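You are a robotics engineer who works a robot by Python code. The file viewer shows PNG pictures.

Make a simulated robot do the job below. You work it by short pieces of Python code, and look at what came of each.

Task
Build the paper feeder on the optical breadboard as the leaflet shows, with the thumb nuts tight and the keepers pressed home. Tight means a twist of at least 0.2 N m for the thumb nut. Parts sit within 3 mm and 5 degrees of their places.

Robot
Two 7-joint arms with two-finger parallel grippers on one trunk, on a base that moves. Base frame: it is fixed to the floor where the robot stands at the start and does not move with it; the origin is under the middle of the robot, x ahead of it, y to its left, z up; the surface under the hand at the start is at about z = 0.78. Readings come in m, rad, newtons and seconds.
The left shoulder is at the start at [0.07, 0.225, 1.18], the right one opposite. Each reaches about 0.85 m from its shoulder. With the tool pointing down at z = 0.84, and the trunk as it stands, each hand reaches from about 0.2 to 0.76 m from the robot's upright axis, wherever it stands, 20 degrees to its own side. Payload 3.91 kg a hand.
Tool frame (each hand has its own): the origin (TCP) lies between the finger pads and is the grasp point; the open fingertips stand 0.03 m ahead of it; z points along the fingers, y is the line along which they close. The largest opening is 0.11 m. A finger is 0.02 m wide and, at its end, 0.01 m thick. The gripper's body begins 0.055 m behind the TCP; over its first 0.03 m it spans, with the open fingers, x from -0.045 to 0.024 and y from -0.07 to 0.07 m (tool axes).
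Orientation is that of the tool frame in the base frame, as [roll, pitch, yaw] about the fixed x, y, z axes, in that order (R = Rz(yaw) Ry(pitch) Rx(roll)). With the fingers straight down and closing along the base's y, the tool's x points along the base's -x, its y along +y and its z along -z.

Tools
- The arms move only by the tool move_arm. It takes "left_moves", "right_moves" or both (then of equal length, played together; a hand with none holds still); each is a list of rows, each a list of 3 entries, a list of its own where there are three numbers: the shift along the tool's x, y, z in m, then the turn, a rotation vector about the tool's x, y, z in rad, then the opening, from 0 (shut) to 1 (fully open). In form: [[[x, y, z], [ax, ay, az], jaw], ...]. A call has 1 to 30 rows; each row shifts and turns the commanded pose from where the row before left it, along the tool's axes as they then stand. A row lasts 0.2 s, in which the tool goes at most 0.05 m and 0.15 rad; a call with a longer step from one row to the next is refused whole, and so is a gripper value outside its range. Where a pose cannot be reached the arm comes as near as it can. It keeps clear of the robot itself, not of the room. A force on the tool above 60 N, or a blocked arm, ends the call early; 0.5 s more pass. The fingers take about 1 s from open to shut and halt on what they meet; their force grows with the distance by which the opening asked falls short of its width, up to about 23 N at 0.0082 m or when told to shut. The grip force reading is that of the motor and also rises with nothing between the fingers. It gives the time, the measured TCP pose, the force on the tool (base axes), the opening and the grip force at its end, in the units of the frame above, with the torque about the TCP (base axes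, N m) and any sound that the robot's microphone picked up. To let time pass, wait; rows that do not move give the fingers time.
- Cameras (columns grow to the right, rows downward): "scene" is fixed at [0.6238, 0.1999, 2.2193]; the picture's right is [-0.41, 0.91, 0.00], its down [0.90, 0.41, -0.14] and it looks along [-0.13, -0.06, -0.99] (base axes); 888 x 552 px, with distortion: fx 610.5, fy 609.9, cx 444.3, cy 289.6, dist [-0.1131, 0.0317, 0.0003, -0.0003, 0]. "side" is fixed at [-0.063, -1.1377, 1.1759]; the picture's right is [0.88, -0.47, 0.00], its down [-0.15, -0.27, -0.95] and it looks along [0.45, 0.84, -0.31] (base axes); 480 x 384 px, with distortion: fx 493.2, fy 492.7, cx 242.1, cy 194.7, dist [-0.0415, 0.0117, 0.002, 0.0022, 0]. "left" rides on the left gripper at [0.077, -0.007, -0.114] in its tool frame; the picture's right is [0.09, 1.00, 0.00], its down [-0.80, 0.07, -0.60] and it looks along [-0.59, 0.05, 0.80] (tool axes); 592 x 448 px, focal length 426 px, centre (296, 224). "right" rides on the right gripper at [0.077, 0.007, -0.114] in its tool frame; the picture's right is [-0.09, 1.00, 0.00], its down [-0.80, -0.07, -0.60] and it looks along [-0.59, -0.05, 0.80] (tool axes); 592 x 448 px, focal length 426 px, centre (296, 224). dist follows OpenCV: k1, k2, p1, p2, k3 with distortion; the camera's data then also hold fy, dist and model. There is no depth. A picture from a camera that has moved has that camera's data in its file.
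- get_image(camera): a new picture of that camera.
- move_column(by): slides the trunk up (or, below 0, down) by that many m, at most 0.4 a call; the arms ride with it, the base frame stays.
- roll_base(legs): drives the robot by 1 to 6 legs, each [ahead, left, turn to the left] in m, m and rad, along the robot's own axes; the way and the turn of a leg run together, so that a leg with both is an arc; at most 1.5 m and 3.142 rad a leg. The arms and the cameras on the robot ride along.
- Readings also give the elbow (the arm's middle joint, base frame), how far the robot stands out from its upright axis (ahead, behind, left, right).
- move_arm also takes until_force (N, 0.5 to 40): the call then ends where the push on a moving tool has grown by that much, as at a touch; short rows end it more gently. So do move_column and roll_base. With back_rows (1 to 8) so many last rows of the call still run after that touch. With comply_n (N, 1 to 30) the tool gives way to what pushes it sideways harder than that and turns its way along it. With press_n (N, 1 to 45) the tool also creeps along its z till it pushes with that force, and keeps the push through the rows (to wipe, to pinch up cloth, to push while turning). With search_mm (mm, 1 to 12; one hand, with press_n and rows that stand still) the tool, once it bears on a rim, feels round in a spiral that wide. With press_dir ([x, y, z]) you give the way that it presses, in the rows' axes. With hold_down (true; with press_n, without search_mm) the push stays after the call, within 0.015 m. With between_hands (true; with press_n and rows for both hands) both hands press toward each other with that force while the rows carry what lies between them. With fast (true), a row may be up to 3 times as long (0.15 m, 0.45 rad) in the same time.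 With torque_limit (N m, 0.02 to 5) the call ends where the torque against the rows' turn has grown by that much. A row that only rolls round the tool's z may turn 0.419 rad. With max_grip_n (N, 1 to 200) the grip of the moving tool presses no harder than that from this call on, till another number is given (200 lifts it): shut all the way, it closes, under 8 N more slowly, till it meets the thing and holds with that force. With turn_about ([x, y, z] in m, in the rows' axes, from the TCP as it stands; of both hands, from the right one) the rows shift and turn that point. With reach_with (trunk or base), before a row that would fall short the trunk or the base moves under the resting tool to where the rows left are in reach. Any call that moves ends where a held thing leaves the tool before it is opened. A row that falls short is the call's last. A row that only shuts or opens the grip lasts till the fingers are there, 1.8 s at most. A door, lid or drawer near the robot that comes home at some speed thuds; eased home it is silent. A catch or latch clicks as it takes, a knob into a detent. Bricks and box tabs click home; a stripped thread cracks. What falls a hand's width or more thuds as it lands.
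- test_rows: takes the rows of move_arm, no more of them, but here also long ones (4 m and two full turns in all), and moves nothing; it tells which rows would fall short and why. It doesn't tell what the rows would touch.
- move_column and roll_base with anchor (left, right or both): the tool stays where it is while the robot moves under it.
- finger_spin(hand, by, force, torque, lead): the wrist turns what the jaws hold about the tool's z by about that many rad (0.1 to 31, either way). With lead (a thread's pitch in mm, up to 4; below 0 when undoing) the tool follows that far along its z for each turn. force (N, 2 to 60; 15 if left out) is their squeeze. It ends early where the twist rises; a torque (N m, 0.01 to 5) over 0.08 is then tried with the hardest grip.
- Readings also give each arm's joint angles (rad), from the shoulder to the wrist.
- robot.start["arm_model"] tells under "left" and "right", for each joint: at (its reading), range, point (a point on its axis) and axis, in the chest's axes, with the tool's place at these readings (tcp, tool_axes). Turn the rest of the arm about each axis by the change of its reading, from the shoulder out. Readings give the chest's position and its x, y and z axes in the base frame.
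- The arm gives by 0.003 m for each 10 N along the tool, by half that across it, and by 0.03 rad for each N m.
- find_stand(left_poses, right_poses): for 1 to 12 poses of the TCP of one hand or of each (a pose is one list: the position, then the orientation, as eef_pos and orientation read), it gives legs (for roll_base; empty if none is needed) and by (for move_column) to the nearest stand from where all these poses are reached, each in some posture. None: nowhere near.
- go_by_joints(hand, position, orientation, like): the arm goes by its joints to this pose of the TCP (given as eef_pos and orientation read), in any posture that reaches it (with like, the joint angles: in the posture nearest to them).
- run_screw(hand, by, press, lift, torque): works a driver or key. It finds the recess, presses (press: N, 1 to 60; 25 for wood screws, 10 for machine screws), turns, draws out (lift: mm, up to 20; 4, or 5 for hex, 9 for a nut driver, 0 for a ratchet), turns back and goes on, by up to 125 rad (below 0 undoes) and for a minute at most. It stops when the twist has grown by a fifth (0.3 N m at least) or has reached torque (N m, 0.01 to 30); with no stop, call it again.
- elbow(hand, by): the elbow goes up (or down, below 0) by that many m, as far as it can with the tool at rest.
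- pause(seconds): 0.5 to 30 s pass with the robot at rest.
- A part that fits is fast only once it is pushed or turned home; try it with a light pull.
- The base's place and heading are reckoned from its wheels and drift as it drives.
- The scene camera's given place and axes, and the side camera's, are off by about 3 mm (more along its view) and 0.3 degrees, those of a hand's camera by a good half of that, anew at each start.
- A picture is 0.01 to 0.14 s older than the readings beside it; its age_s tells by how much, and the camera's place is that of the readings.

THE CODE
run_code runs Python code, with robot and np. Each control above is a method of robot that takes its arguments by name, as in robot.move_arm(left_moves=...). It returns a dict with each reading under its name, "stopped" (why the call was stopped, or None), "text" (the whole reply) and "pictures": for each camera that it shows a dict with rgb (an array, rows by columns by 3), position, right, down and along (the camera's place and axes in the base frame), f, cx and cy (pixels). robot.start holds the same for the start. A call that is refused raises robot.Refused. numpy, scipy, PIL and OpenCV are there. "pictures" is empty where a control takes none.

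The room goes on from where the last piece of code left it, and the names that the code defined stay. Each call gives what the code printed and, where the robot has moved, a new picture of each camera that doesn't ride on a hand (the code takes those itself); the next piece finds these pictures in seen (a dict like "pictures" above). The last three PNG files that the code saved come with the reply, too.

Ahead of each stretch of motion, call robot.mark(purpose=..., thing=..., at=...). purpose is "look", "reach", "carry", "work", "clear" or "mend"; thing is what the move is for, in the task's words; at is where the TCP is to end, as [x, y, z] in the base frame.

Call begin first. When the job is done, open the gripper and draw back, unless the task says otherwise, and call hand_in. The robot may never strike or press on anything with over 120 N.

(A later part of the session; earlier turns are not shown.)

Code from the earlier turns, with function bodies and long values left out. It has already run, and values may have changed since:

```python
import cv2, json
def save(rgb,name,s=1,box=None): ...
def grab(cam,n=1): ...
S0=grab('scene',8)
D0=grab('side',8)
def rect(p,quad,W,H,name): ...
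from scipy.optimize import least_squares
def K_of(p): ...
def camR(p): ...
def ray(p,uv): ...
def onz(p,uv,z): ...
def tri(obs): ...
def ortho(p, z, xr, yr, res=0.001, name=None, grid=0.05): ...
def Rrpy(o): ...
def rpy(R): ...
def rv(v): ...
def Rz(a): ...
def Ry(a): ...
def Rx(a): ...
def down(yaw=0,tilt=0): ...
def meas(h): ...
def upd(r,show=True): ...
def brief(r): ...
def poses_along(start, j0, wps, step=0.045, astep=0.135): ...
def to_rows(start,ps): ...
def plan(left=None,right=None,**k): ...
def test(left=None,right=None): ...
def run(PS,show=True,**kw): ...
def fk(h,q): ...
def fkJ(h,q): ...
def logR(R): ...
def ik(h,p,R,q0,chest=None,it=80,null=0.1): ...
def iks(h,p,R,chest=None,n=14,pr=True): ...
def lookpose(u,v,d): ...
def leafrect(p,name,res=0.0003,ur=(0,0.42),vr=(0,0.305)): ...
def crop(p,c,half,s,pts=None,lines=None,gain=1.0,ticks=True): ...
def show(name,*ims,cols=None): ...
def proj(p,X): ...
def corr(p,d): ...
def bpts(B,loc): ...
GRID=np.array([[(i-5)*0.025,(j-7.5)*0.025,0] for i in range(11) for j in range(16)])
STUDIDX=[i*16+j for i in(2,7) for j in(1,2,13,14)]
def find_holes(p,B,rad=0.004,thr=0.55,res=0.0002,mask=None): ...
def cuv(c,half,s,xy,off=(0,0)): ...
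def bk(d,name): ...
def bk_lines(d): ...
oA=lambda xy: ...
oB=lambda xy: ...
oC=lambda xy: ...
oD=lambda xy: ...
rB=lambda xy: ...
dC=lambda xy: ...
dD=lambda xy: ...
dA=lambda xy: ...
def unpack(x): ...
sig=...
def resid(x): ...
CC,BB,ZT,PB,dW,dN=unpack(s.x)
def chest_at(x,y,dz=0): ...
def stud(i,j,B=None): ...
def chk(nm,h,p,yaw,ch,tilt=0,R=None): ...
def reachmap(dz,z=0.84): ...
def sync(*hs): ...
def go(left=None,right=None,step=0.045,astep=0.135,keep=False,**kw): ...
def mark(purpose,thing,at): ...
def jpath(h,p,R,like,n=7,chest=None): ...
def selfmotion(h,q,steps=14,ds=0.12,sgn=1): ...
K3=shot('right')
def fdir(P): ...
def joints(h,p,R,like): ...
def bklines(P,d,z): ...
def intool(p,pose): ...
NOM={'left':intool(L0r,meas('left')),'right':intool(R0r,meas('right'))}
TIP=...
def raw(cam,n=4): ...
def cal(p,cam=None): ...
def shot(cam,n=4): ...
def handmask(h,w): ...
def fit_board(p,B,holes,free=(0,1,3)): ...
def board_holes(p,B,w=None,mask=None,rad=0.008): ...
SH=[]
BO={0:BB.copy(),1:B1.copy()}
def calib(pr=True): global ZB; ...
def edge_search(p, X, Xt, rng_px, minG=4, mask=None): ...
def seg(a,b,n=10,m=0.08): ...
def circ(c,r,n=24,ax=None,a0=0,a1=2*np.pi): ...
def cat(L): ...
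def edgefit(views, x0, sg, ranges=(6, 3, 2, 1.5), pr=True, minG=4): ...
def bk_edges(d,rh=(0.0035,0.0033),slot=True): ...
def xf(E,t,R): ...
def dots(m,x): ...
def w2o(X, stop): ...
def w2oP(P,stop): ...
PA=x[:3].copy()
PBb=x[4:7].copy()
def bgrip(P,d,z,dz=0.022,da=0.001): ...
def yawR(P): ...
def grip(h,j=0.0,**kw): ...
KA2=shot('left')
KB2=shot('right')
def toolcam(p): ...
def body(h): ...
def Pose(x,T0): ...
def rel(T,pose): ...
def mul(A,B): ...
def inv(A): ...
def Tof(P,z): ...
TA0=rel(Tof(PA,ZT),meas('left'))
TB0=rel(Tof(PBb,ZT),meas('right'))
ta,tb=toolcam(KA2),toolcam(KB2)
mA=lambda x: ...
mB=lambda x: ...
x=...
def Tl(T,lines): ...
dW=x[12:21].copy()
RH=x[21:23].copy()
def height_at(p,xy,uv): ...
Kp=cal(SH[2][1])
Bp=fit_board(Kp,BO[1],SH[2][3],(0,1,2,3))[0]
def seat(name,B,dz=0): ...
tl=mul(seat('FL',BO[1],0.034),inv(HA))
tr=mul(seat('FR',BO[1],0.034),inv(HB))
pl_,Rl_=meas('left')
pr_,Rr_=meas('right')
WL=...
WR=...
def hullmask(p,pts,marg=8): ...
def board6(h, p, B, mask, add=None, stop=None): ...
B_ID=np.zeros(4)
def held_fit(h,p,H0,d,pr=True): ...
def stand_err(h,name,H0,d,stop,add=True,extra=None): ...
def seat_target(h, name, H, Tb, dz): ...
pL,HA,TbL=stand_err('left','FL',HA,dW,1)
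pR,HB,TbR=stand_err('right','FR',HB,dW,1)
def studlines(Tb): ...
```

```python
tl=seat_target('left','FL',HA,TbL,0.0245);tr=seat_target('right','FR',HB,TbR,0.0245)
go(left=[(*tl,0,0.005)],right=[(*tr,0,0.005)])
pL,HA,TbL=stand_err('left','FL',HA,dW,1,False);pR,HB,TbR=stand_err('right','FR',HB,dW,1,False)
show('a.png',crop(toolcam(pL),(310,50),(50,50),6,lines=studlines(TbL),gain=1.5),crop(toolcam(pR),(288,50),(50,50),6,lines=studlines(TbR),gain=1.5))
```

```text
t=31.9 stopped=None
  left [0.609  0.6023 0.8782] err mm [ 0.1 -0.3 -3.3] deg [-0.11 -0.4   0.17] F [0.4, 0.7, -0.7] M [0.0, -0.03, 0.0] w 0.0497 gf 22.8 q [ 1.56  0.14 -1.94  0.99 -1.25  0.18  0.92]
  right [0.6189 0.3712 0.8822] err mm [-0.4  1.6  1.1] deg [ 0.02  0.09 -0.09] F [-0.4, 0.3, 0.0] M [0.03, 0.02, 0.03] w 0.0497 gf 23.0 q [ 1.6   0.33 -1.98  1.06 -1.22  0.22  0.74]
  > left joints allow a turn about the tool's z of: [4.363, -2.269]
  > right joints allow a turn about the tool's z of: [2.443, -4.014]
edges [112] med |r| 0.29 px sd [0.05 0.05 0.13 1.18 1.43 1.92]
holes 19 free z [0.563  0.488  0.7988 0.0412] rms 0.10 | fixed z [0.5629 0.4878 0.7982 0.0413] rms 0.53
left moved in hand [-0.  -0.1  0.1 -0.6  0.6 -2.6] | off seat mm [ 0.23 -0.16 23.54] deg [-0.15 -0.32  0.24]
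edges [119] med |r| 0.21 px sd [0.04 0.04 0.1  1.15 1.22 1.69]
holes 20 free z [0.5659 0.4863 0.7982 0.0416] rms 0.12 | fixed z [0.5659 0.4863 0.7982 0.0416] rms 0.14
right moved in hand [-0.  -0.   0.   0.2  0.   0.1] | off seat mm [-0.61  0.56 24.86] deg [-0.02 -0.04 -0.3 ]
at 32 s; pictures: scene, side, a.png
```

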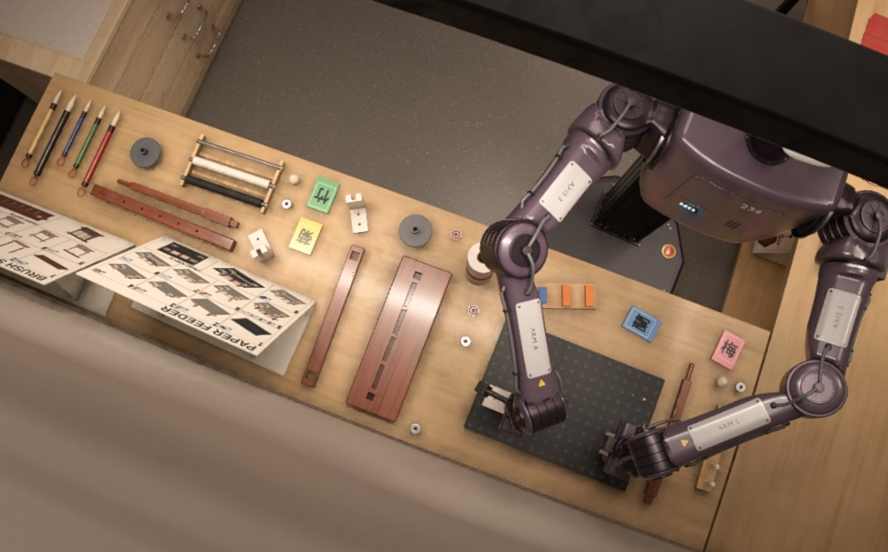

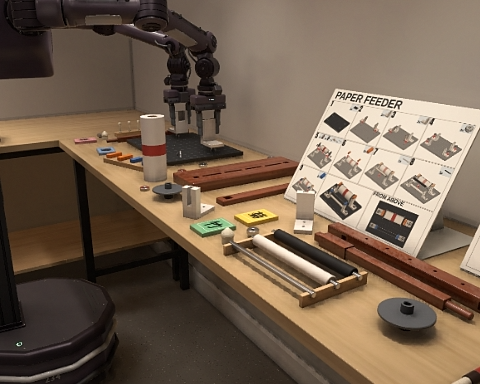

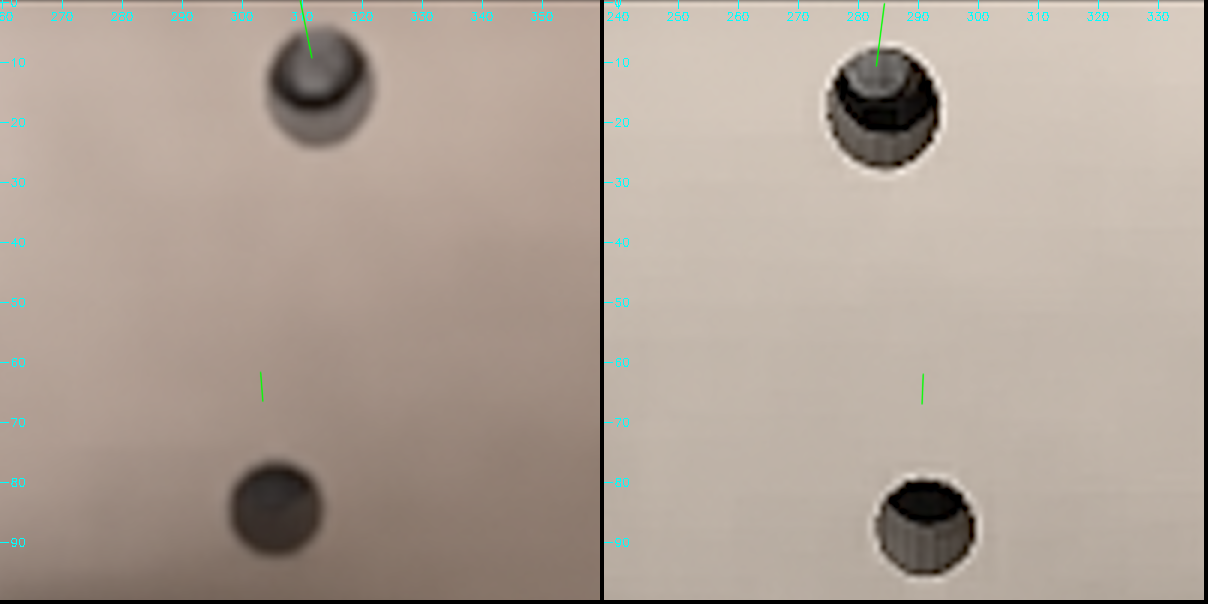

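```python
tl=seat_target('left','FL',HA,TbL,0.020);tr=seat_target('right','FR',HB,TbR,0.020)
go(left=[(*tl,0,0.003),(tl[0]-[0,0,0.022],None,0,0.003)],right=[(*tr,0,0.003),(tr[0]-[0,0,0.022],None,0,0.003)],until_force=6)
pL,HA,TbL=stand_err('left','FL',HA,dW,1,False);pR,HB,TbR=stand_err('right','FR',HB,dW,1,False)
show('a.png',crop(toolcam(pL),(310,70),(100,70),4,lines=studlines(TbL),gain=1.5),crop(toolcam(pR),(288,70),(100,70),4,lines=studlines(TbR),gain=1.5))
```

```text
t=34.7 stopped=stopped in row 10 (right hand): the force on the tool changed by as much as was asked; the commanded pose now lies on the row's line, as far along as the tool got
  left [0.6095 0.6036 0.8588] err mm [0.6 1.3 6.3] deg [-0.06  0.55 -0.21] F [-0.1, -1.1, 0.9] M [0.07, -0.02, -0.04] w 0.0497 gf 23.1 q [ 1.52  0.11 -1.96  0.91 -1.23  0.19  0.89]
  right [0.6198 0.3699 0.8599] err mm [ 0.5 -0.7  4.5] deg [-0.19  0.07  0.11] F [-2.0, 1.3, -0.4] M [-0.03, 0.05, -0.04] w 0.0497 gf 23.0 q [ 1.55  0.3  -2.    1.01 -1.18  0.21  0.71]
  > left joints allow a turn about the tool's z of: [4.363, -2.269]
  > right joints allow a turn about the tool's z of: [2.443, -4.014]
  > stopped in row 10 (right hand): the force on the tool changed by as much as was asked; the commanded pose now lies on the row's line, as far along as the tool got
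edges [111] med |r| 0.29 px sd [0.05 0.04 0.14 1.42 1.67 2.04]
holes 18 free z [0.5643 0.4873 0.7978 0.0413] rms 0.11 | fixed z [0.5643 0.4874 0.7982 0.0412] rms 0.43
left moved in hand [ 0.4 -0.  -1.  -6.1 -6.3 -2.2] | off seat mm [-0.33  0.08  4.08] deg [-0.31  0.11  0.11]
edges [114] med |r| 0.25 px sd [0.06 0.05 0.12 1.18 1.24 1.99]
holes 16 free z [0.5669 0.4847 0.7993 0.0406] rms 0.12 | fixed z [0.5667 0.4851 0.7982 0.0401] rms 1.09
right moved in hand [-0.   0.   0.  -0.7  0.2 -0.2] | off seat mm [ 0.44 -0.37  2.79] deg [-0.12  0.15  0.2 ]
at 35 s; pictures: scene, side, a.png
```

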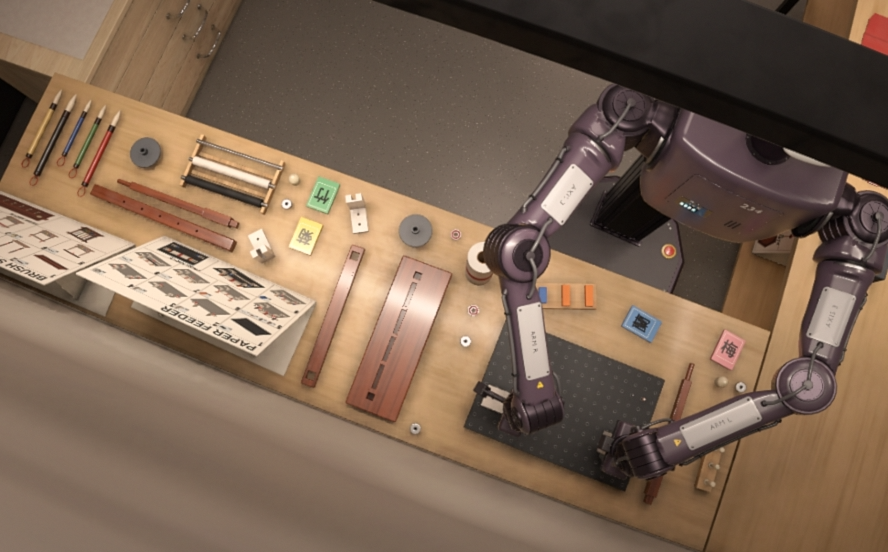

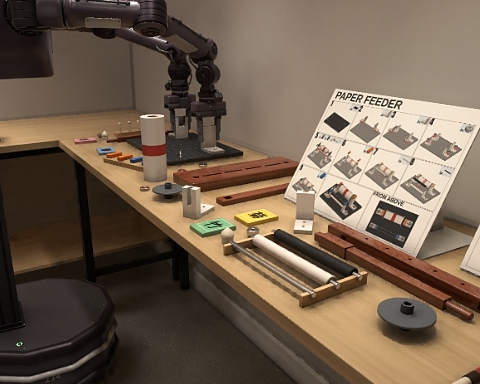

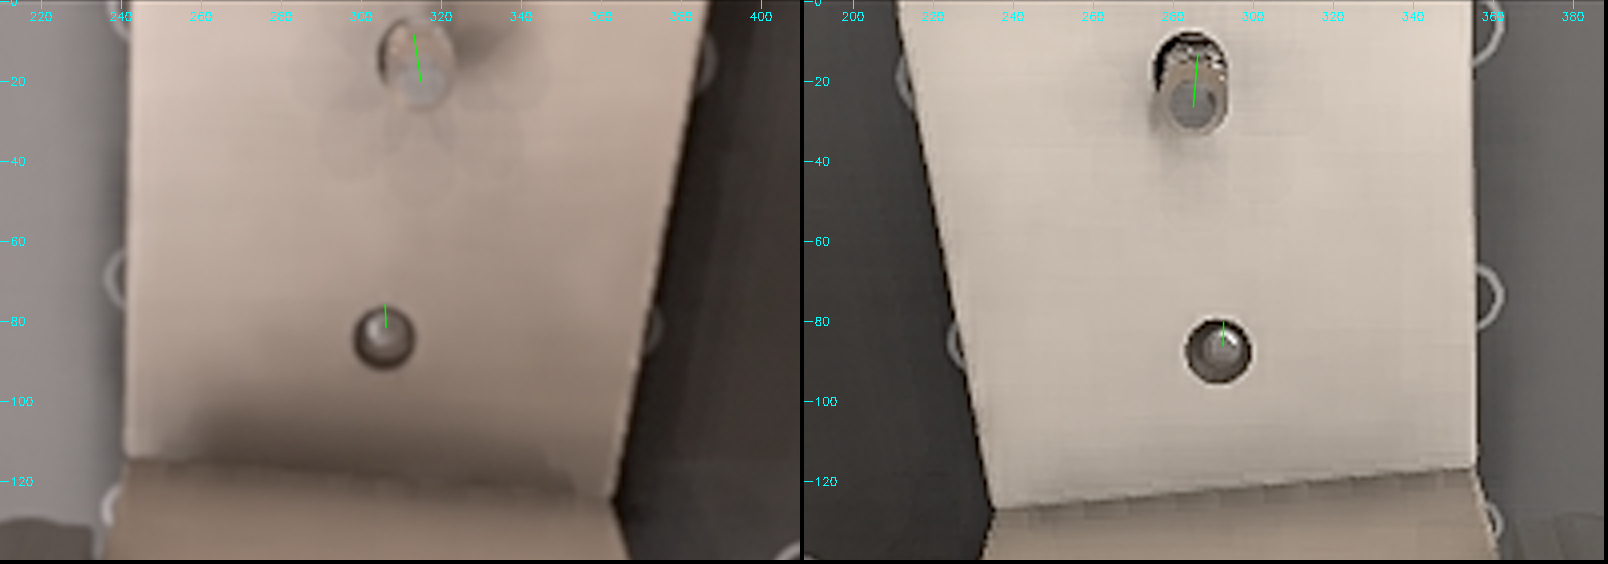

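```python
tl=seat_target('left','FL',HA,TbL,-0.001);tr=seat_target('right','FR',HB,TbR,-0.001)
go(left=[(*tl,0,0.002)],right=[(*tr,0,0.002)])
pL,HA,TbL=stand_err('left','FL',HA,dW,1,False);pR,HB,TbR=stand_err('right','FR',HB,dW,1,False)
```

```text
t=35.5 stopped=None
  left [0.6091 0.6035 0.8586] err mm [-0.5  0.3  5.1] deg [-0.12 -0.36  0.17] F [-1.2, 0.2, 13.0] M [0.04, 0.09, -0.03] w 0.0497 gf 23.4 q [ 1.52  0.1  -1.96  0.9  -1.23  0.19  0.89]
  right [0.6195 0.37   0.8598] err mm [ 0.2 -0.1  3.6] deg [-0.12 -0.09  0.14] F [0.8, -0.2, 7.8] M [-0.19, 0.17, -0.01] w 0.0497 gf 23.1 q [ 1.55  0.3  -2.    1.   -1.18  0.21  0.71]
  > left joints allow a turn about the tool's z of: [4.189, -2.269]
  > right joints allow a turn about the tool's z of: [2.443, -4.014]
edges [109] med |r| 0.29 px sd [0.04 0.04 0.11 1.2  1.29 1.99]
holes 18 free z [0.5637 0.4876 0.7997 0.0413] rms 0.25 | fixed z [0.5633 0.4871 0.7982 0.0419] rms 1.59
left moved in hand [-0.  -0.   0.1 -0.1  0.4 -1. ] | off seat mm [-0.38  0.03  3.89] deg [-0.21 -0.27  0.2 ]
edges [114] med |r| 0.25 px sd [0.05 0.05 0.11 1.12 1.19 2.01]
holes 12 free z [0.5667 0.4862 0.8014 0.0416] rms 0.09 | fixed z [0.5651 0.4877 0.7982 0.0425] rms 1.36
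right moved in hand [ 0.   0.   0.   0.1 -0.2  0.6] | off seat mm [ 0.37 -0.33  2.65] deg [-0.19 -0.08  0.16]
at 36 s; pictures: scene, side
```

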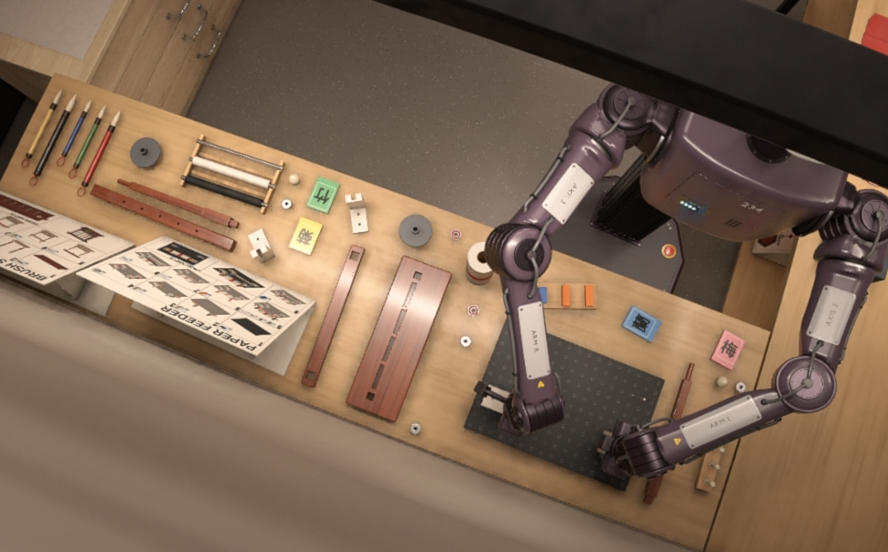

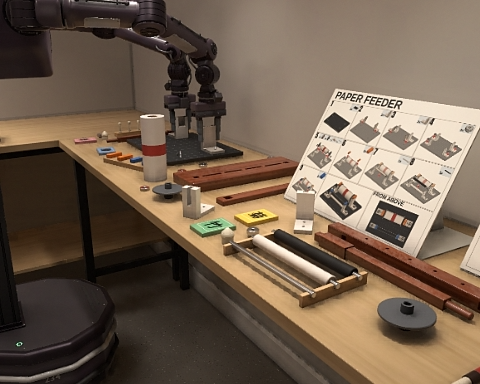

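```python
dW[4]+=0.0027;dW[5]+=0.0027;dW[8]+=0.0027;ZT=0.7808
show('a.png',crop(K3,(257,146),22,14),crop(cal(SH[2][1]),(345,153),22,14),crop(cal(SH[2][1]),(407,202),22,14),crop(D0,(253,231),12,24),crop(D0,(165,190),26,11),crop(D0,(407,318),36,8),cols=3)
```

```text
at 36 s; pictures: a.png
```

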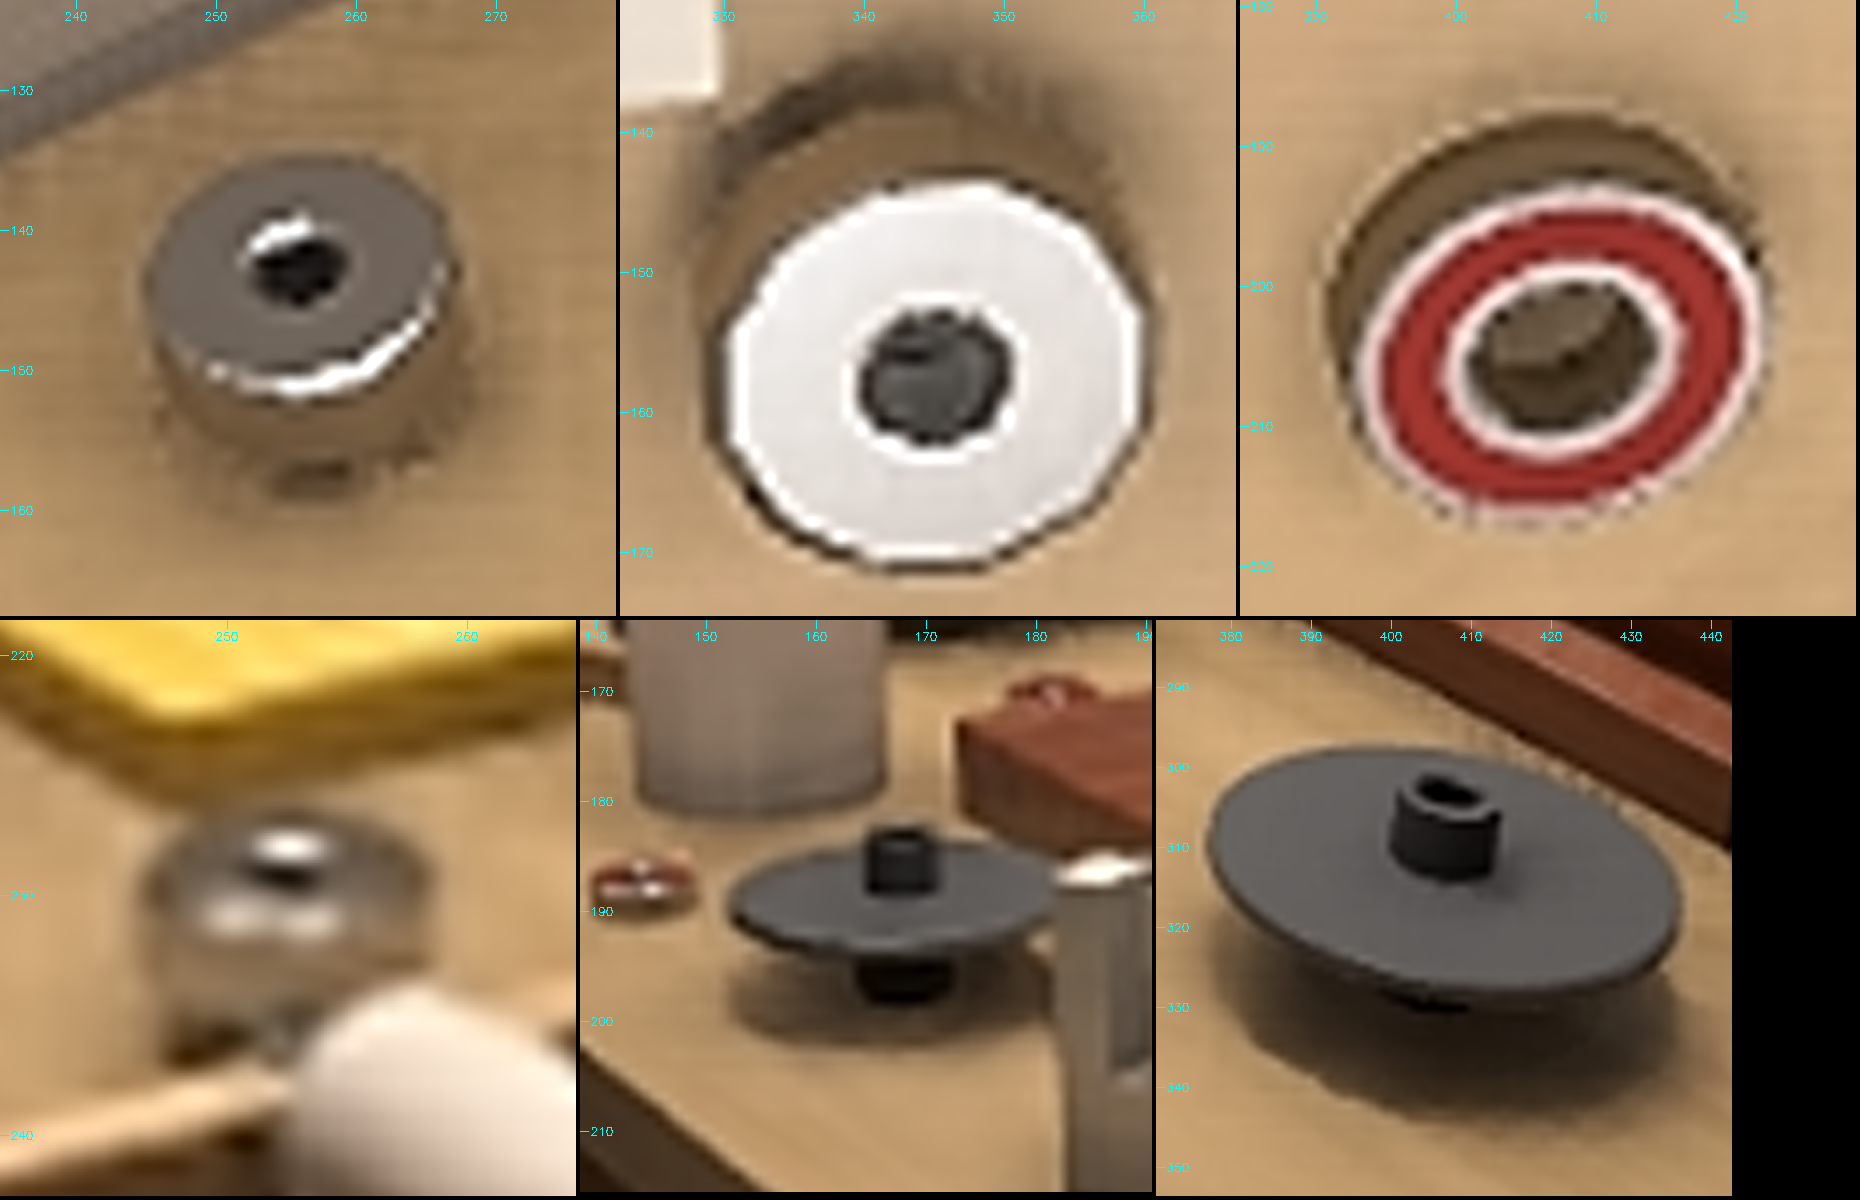

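```python
N=corr(NOM['right'],CC['right'])
def onx(p,uv,x):
    o,v=ray(p,uv);return o+v*(x-o[0])/v[0]
for uv in[(450.3,122.5),(461,122),(475,122),(497,150),(503,158),(527,158),(560,196),(591,232)]: print(uv,(onx(N,uv,0.01)-[0,0.055,0])*1e3)
calib()
NUT={k:onz(cal(S0,'scene'),uv,ZT+0.0145) for k,uv in dict(N1=(286.5,203.5),N2=(465.3,341.2),N3=(415,428.6),N4=(740.5,386.6)).items()};print(NUT)
PC=w2oP(PB['C'],1);gC=bgrip(PC,dN,ZT,0.02);pc=gC+0.02*fdir(PC)+[0,0,0.07];n4=w2o(NUT['N4'],1)
sync();pl_,Rl_=meas('left');pr_,Rr_=meas('right')
WL=[(pl_+[0,0,0.068],None,0.62,0.03),(n4+[0.012,0,0.075],down(-150),0.45)]
WR=[(pr_+[0,0,0.068],None,0.62,0.03),([0.56,0.1,0.945],down(140),0.62),([0.44,-0.09,0.93],down(185),0.62),(pc,yawR(PC),0.62)]
test(left=WL,right=WR)
```

```text
(450.3, 122.5) [10.      1.1996 29.6519]
(461, 122) [10.      4.8479 29.3053]
(475, 122) [10.      9.4049 28.311 ]
(497, 150) [10.      8.8047  6.4432]
(503, 158) [10.      8.5793  1.1206]
(527, 158) [10.     15.149  -0.0406]
(560, 196) [ 10.      14.4518 -21.0687]
(591, 232) [ 10.      13.8886 -36.3929]
cams {'left': array([-0.0013, -0.    ,  0.0007,  0.0005,  0.0008,  0.0003]), 'right': array([-0.0008,  0.0023,  0.0029, -0.003 , -0.0001, -0.0024])} tip [0.0096 0.0005 0.0297] rms 0.4756757673977362
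boards {0: array([0.5607, 0.4802, 0.7978, 0.0405]), 1: array([0.5654, 0.4867, 0.7978, 0.042 ])}
shot errs [[-0.45  0.54 -0.06  1.33  1.41  1.32]
 [ 0.37 -0.34 -0.33 -2.07 -1.84 -0.49]
 [-0.5   0.39 -0.35  1.49  1.24  0.94]
 [ 0.4   0.35  0.18  0.29 -1.53 -0.46]
 [ 0.69 -0.73  0.71 -1.05 -0.67  0.27]]
{'N1': array([ 0.3986, -0.3216,  0.7953]), 'N2': array([0.5238, 0.21  , 0.7953]), 'N3': array([0.7547, 0.1872, 0.7953]), 'N4': array([0.3551, 0.8508, 0.7953])}
every row is in reach
at 36 s; pictures: scene, side
```

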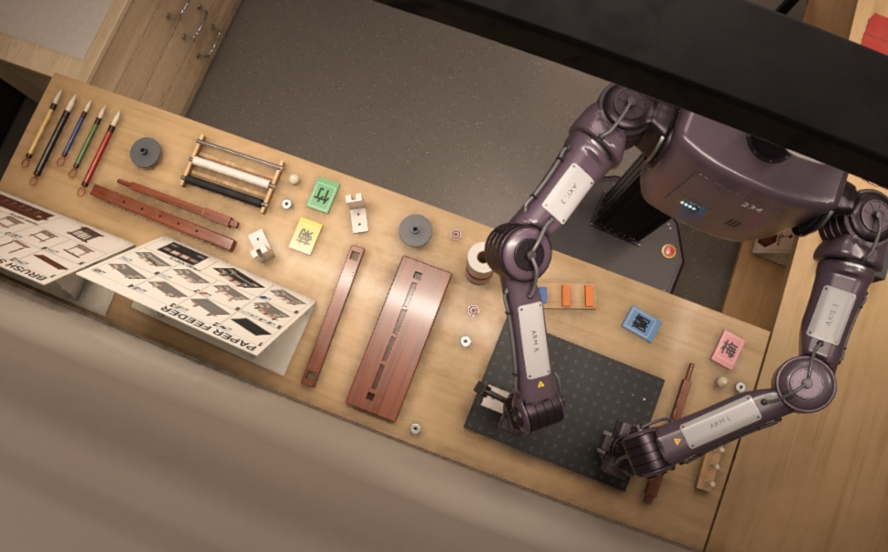

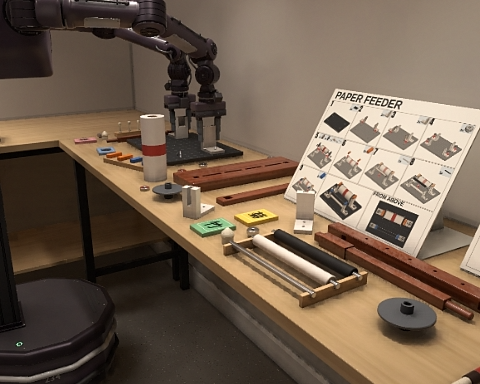

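```python
import inspect
def calib(pr=True):
    global ZB
    stops=sorted(BO);ns=len(stops)
    def un(x): return {'left':x[:6],'right':x[6:12]},x[12],x[13:16],x[16:16+3*ns].reshape(ns,3),x[16+3*ns:].reshape(-1,6)
    def f(x):
        C,z,tp,Bs,E=un(x);r=[C[h]/sig[h] for h in C]+[(tp-[0.0097,0.0008,0.03])/[0.0005,0.0007,0.0007]]
        for h in C:
            X=[[a*tp[0],b*(0.055+tp[1]),tp[2]] for b in(-1,1) for a in(1,-1)];r.append(((proj(corr(NOM[h],C[h]),X)-TIP[h])/0.3).ravel())
        for (h,p,k,H),e in zip(SH,E):
            b=Bs[stops.index(k)];r.append(((proj(corr(p,C[h]+e),bpts(np.r_[b[:2],z,b[2]],GRID[[i for i,_ in H]]))-np.array([u for _,u in H]))/0.25).ravel())
            r.append(np.r_[(e[:3]+np.cross(e[3:],[0,-0.005,-0.137])*-1)/0.001,e[3:]/0.003])
        return np.concatenate(r)
    x=np.r_[CC['left'],CC['right'],BO[0][2],0.0097,0.0008,0.03,np.array([BO[k][[0,1,3]] for k in stops]).ravel(),np.zeros(6*len(SH))]
    s=least_squares(f,x,x_scale=0.001);C,z,tp,Bs,E=un(s.x);CC.update(C);ZB=z
    for k,b in zip(stops,Bs):BO[k]=np.r_[b[:2],z,b[2]]
    if pr:
        print('cams',C,'tip',tp,'rms',np.sqrt(np.mean(s.fun**2)));print('boards',BO);print('shot errs',np.round(E[-6:]*1e3,2))
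mark('clear','wide-slot stands',pl_+[0,0,0.068])
grip(['left','right'],0.62)
n4=w2o(NUT['N4'],1);PC=w2oP(PB['C'],1);dN[4]=0.010;dN[5]+=0.002;dN[8]+=0.002;gC=bgrip(PC,dN,ZT,0.022);pc=gC+0.02*fdir(PC)+[0,0,0.07]
sync();pl_,Rl_=meas('left');pr_,Rr_=meas('right')
go(left=[(pl_+[0,0,0.07],None,0.62,0.035)],right=[(pr_+[0,0,0.07],None,0.62,0.035)],show=False)
pL=shot('left');pR=shot('right')
WL=[([0.385,0.82,0.915],down(-90),0.5,0.03),(np.r_[n4[:2],ZT+0.034+0.04],down(-90),0.42,0.02)]
WR=[([0.56,0.1,0.945],down(140),0.62),([0.44,-0.09,0.93],down(185),0.62),(pc,yawR(PC),0.62)]
mark('reach','first narrow-slot stand and a thumb nut',pc)
go(left=WL,right=WR)
KN=shot('left');KC=shot('right')
show('a.png',crop(pL,(296,140),(296,140),1.6),crop(pR,(296,140),(296,140),1.6),crop(KN,(296,140),(296,140),1.6,pts=[n4]),crop(KC,(296,140),(296,140),1.6,lines=bklines(PC,dN,ZT)),cols=2)
```

```text
t=37.4 stopped=None
  left [0.6108 0.6008 0.8595] err mm [ 1.7 -2.7  0.9] deg [0.04 0.3  0.06] F [0.4, 0.9, -0.3] M [-0.01, -0.01, -0.03] w 0.0675 gf 0.0 q [ 1.52  0.11 -1.96  0.91 -1.23  0.19  0.89]
  right [0.6209 0.3696 0.8597] err mm [ 1.4 -0.4 -0.1] deg [-0.06  0.17  0.06] F [-0.8, -0.8, -0.6] M [0.01, 0.02, 0.02] w 0.0677 gf 0.1 q [ 1.55  0.3  -1.99  1.   -1.19  0.21  0.71]
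  > left joints allow a turn about the tool's z of: [4.189, -2.269]
  > right joints allow a turn about the tool's z of: [2.443, -4.014]
t=43.7 stopped=None
  left [0.3622 0.8605 0.8545] err mm [ 1.5  2.8 -0.3] deg [ 0.12  0.15 -0.33] F [-0.7, 0.1, -0.2] M [0.03, 0.01, 0.0] w 0.0462 gf 0.1 q [ 1.71  1.35 -2.18  2.09 -1.13 -0.2   0.68]
  right [ 0.3504 -0.1441  0.9009] err mm [-4.1  1.5  0.5] deg [ 0.27  0.17 -0.23] F [-0.9, 0.1, -0.1] M [-0.01, -0.02, 0.0] w 0.0677 gf 0.1 q [ 2.06  1.57 -2.33  1.14 -1.33  0.11 -2.56]
  > left joints allow a turn about the tool's z of: [3.665, -2.269]
  > right joints allow a turn about the tool's z of: [5.411, -0.349]
at 44 s; pictures: scene, side, a.png
```

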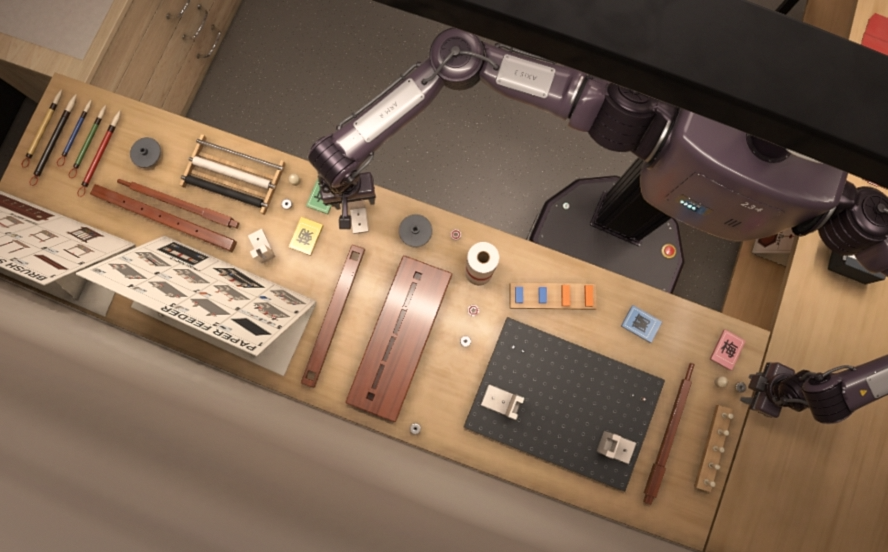

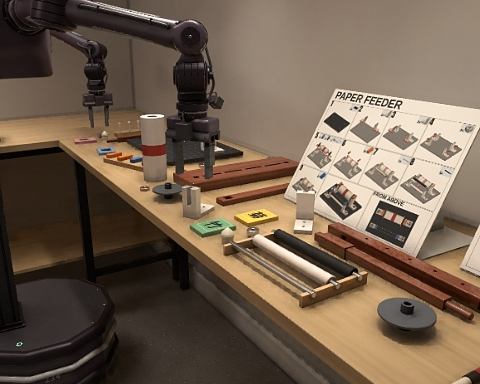

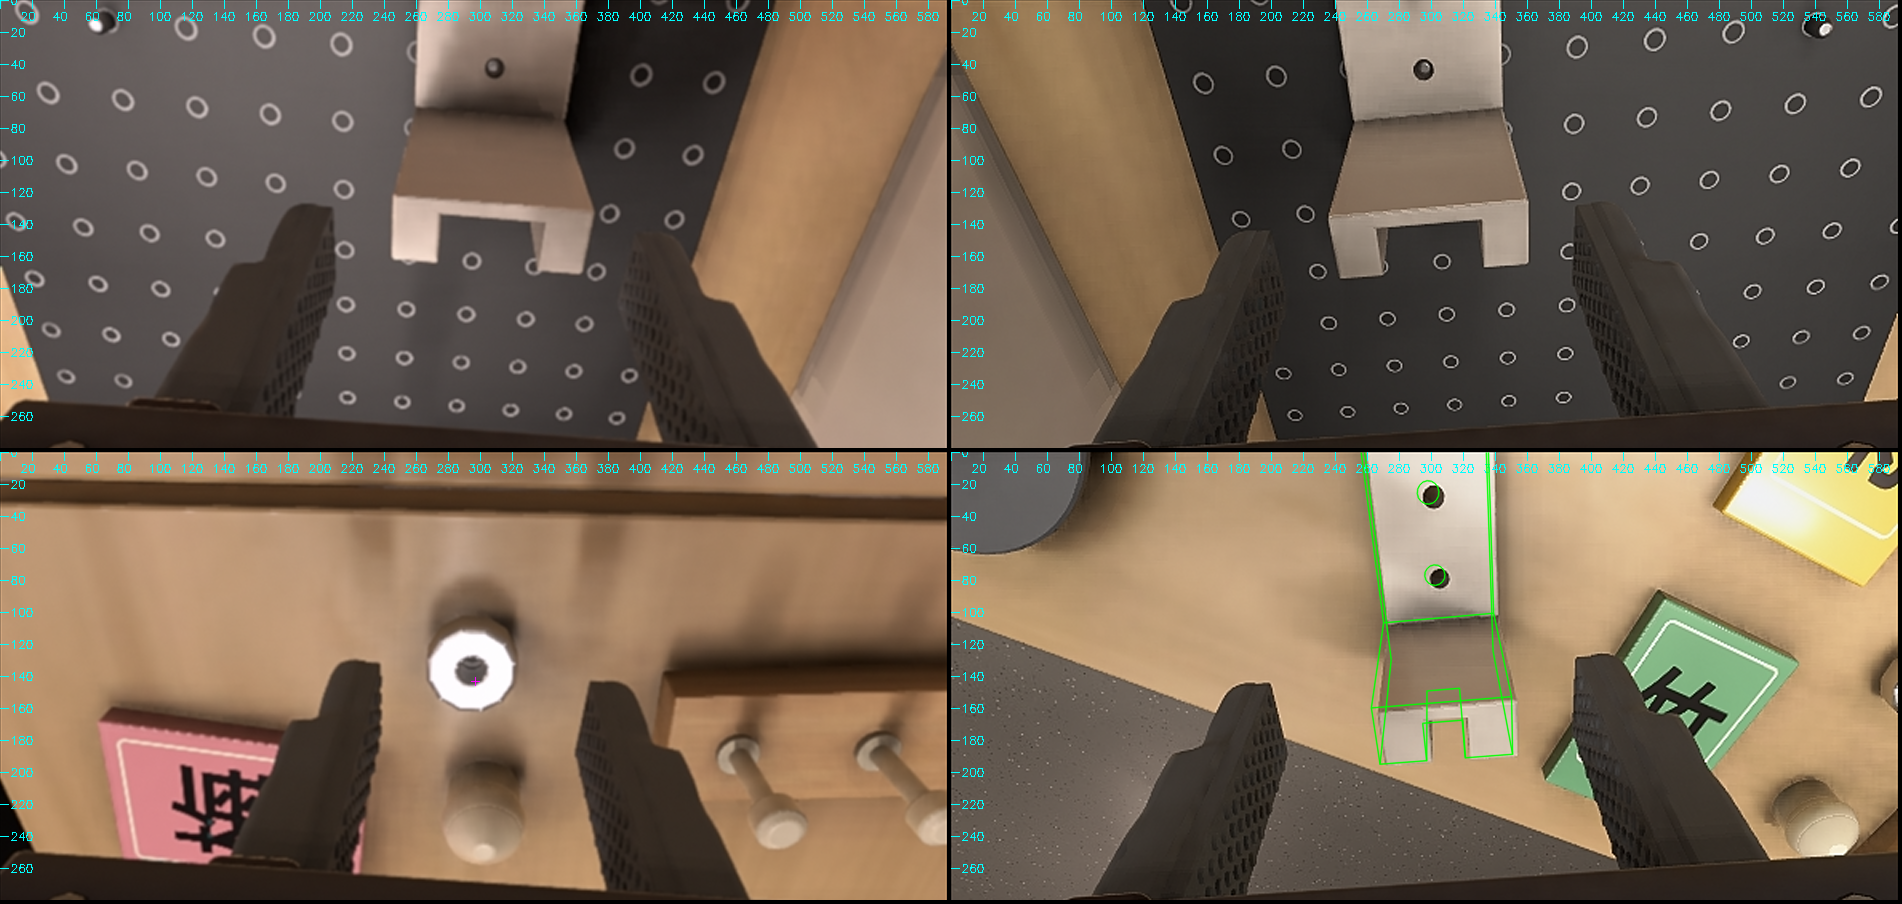

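```python
def seated(h,p,name,d,stop,add=True):
    tc=toolcam(p);T0=rel(seat(name,BO[stop]),p['raw']['tool']);hm=hullmask(tc,np.vstack(Tl(T0,bk_lines(d))),12)
    Tb=board6(h,p,BO[stop],hm,stop=stop if add else None);H,x=held_fit(h,p,mul(Tb,seat(name,B_ID)),d)
    Hb=rel(H,Tb);S=seat(name,B_ID);print(name,'off seat mm',np.round((Hb[0]-S[0])*1e3,2),'deg',np.round(np.degrees(logR(Hb[1]@S[1].T)),2));return Hb
SEATED={'FL':seated('left',pL,'FL',dW,1),'FR':seated('right',pR,'FR',dW,1)}
calib()
KC=cal(KC['raw']);KN=cal(KN['raw'])
mC=lambda x:xf(bk_edges(x[4:13],RH),np.r_[x[0:2],x[3]],Rz(x[2]))
x=edgefit([(KC,mC,None)],np.r_[PC,ZT,dW[:3],dN[3:]],[.005,.005,.05,.002]+[.002,.0005,.0005,.002,.0001,.003,.002,.002,.002],ranges=(6,4,3,2,1.5));print(x[:4],x[4:]*1e3)
PC=x[:3].copy();zC=x[3];dN=x[4:].copy()
def nut_edges(c,r1,r2,ax=None): return cat([circ(c,r1,24,ax),circ(c,r2,36,ax)])
c0=onz(KN,(294.5,136),ZT+0.0145)
xn=edgefit([(KN,lambda x:nut_edges(x[:3],x[3],x[4]),None)],np.r_[c0,0.0042,0.011],[.003,.003,.0002,.001,.002],ranges=(3,2,1.5));print(xn)
cl=lambda c,r,ax=None:np.vstack([circ(c,r,32,ax)[0],circ(c,r,32,ax)[0][:1]])
show('a.png',crop(KC,(305,105),(70,105),4,lines=bklines(PC,dN,zC)),crop(KN,(295,130),40,10,lines=[cl(xn[:3],xn[3]),cl(xn[:3],xn[4]),cl(xn[:3]-[0,0,0.009],0.012)]))
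```

```text
holes 40 free z [0.5642 0.4879 0.7991 0.0406] rms 0.09 | fixed z [0.5639 0.4873 0.7978 0.0411] rms 0.81
edges [113] med |r| 0.22 px sd [0.07 0.08 0.18 1.17 1.31 2.64]
FL off seat mm [0.04 0.09 1.36] deg [0.36 0.06 0.33]
holes 39 free z [0.5666 0.4869 0.7975 0.041 ] rms 0.16 | fixed z [0.5666 0.4868 0.7978 0.041 ] rms 0.22
edges [116] med |r| 0.22 px sd [0.07 0.08 0.2  1.37 1.13 3.21]
FR off seat mm [ 0.35 -0.12  0.41] deg [-0.04  0.    0.23]
cams {'left': array([-0.0012,  0.0002,  0.0003, -0.0012,  0.0014, -0.0008]), 'right': array([-0.0006,  0.002 ,  0.0023, -0.0006,  0.0012, -0.0036])} tip [0.0096 0.0007 0.0298] rms 0.28954616743474104
boards {0: array([0.5608, 0.4801, 0.7983, 0.0398]), 1: array([0.5656, 0.487 , 0.7983, 0.0409])}
shot errs [[ 0.78 -1.01 -0.7  -2.43 -1.59 -0.44]
 [-1.03  0.78 -0.26  0.38 -0.28  1.35]
 [ 0.8   0.5   0.02  0.86 -1.46 -0.24]
 [ 0.92 -0.38  0.83 -0.96  0.12  1.2 ]
 [ 0.94  0.4   1.54  0.8  -1.48  0.97]
 [ 1.03 -0.03 -0.16  0.89 -0.53  1.04]]
edges [143] med |r| 0.16 px sd [0.14 0.08 1.2  0.6  2.   0.12 0.13 0.12 0.1  0.29 0.14 0.14 2.  ]
[ 0.3769 -0.1329  0.5689  0.7802] [20.0107 39.0013 17.5322 37.4029  9.9983 71.8552 10.8392 13.4489 27.8787]
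edges [60] med |r| 0.21 px sd [0.05 0.1  0.2  0.04 0.05]
[0.3592 0.861  0.7953 0.0043 0.0113]
at 44 s; pictures: a.png
```

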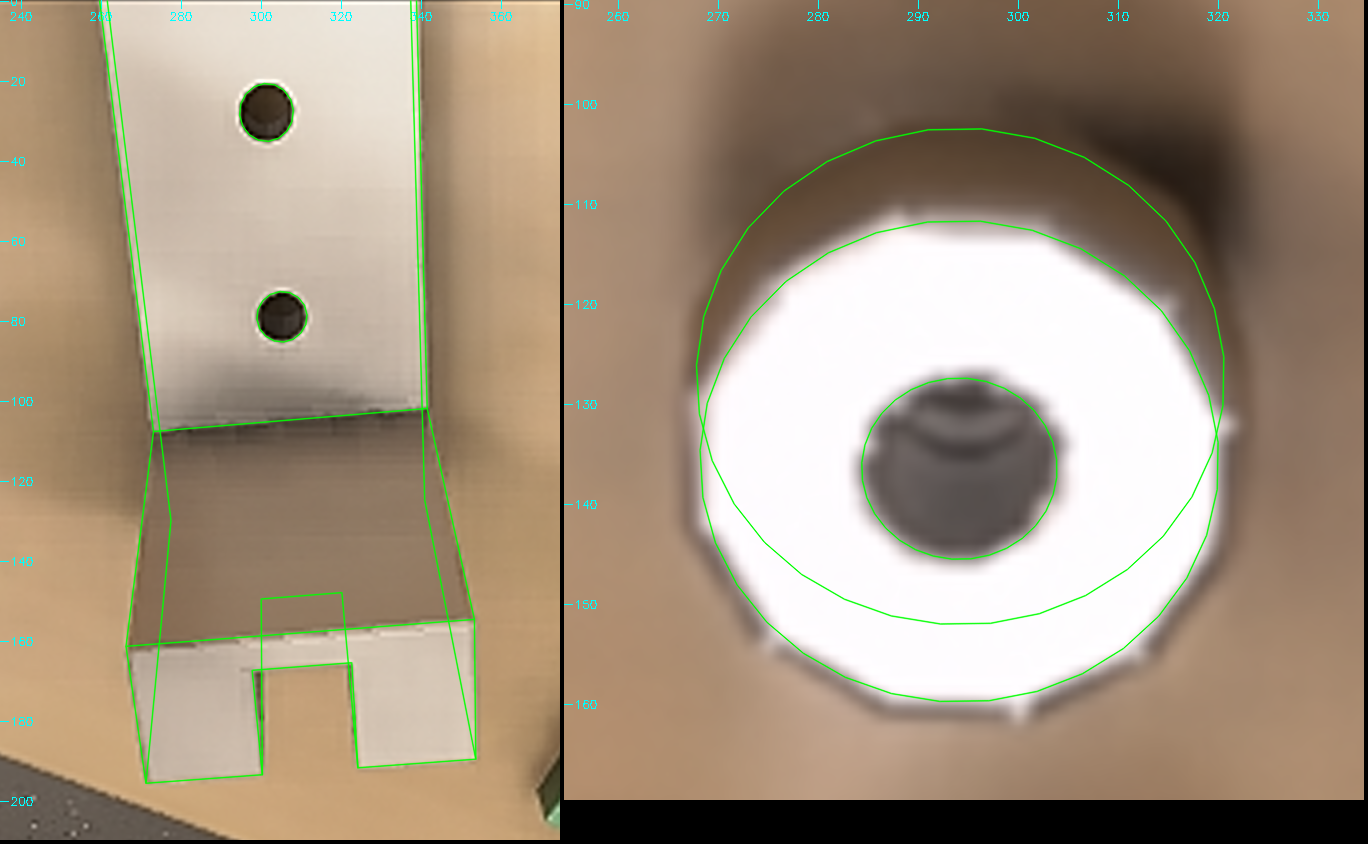

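```python
R1N,R2N=xn[3:5]
gC=bgrip(PC,dN,zC);gN=np.r_[xn[:2],ZT+0.0335]
mark('reach','first narrow-slot stand and a thumb nut',gC)
go(left=[(gN+[0,0,0.02],down(-90),0.4,0.02),(gN,None,0.36,0.01)],right=[(gC+[0,0,0.035],yawR(PC),0.58,0.02),(gC,None,0.52,0.018)])
def nut_in_tool(h,p,z0=0.019,c0=None,pr=True):
    tc=toolcam(p);c0=np.array([0,0,z0]) if c0 is None else c0
    x=edgefit([(tc,lambda x:nut_edges(x[:3],x[3],x[4]),None)],np.r_[c0,R1N,R2N],[.003,.003,.0015,.0002,.0001],ranges=(7,4,2,1.5),pr=pr)
    if pr:print('nut in tool',np.round(x*1e3,2))
    return x
KN=shot('left');xn=nut_in_tool('left',KN);KC=shot('right');HC,_=held_fit('right',KC,rel(Tof(PC,zC),meas('right')),dN);print(HC[0])
show('a.png',crop(toolcam(KN),(300,165),(90,70),5,lines=[cl(xn[:3],xn[3]),cl(xn[:3],xn[4])]),crop(toolcam(KC),(296,140),(130,140),2.5,lines=Tl(HC,bk_lines(dN))))
```

```text
t=45.2 stopped=None
  left [0.3583 0.8573 0.8139] err mm [-0.9 -3.7 -0.4] deg [ 0.17 -0.21  0.18] F [0.3, -0.4, -0.3] M [-0.03, 0.01, 0.0] w 0.0395 gf 0.1 q [ 1.57  1.3  -2.16  2.03 -1.03 -0.25  0.65]
  right [ 0.336  -0.1576  0.8313] err mm [-1.5  0.5  1.3] deg [-0.14  0.05  0.18] F [0.1, -0.3, -1.0] M [0.01, 0.01, 0.0] w 0.0577 gf 0.0 q [ 1.81  1.49 -2.41  1.08 -1.03  0.29 -2.48]
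  > left joints allow a turn about the tool's z of: [3.665, -2.269]
  > right joints allow a turn about the tool's z of: [5.411, -0.524]
edges [59] med |r| 0.27 px sd [0.9  0.11 1.56 0.07 0.13]
nut in tool [-1.2   0.45 19.31  4.59 11.09]
edges [125] med |r| 0.23 px sd [0.04 0.04 0.09 1.1  1.2  1.55]
[0.046  0.0005 0.0526]
at 45 s; pictures: scene, side, a.png
```

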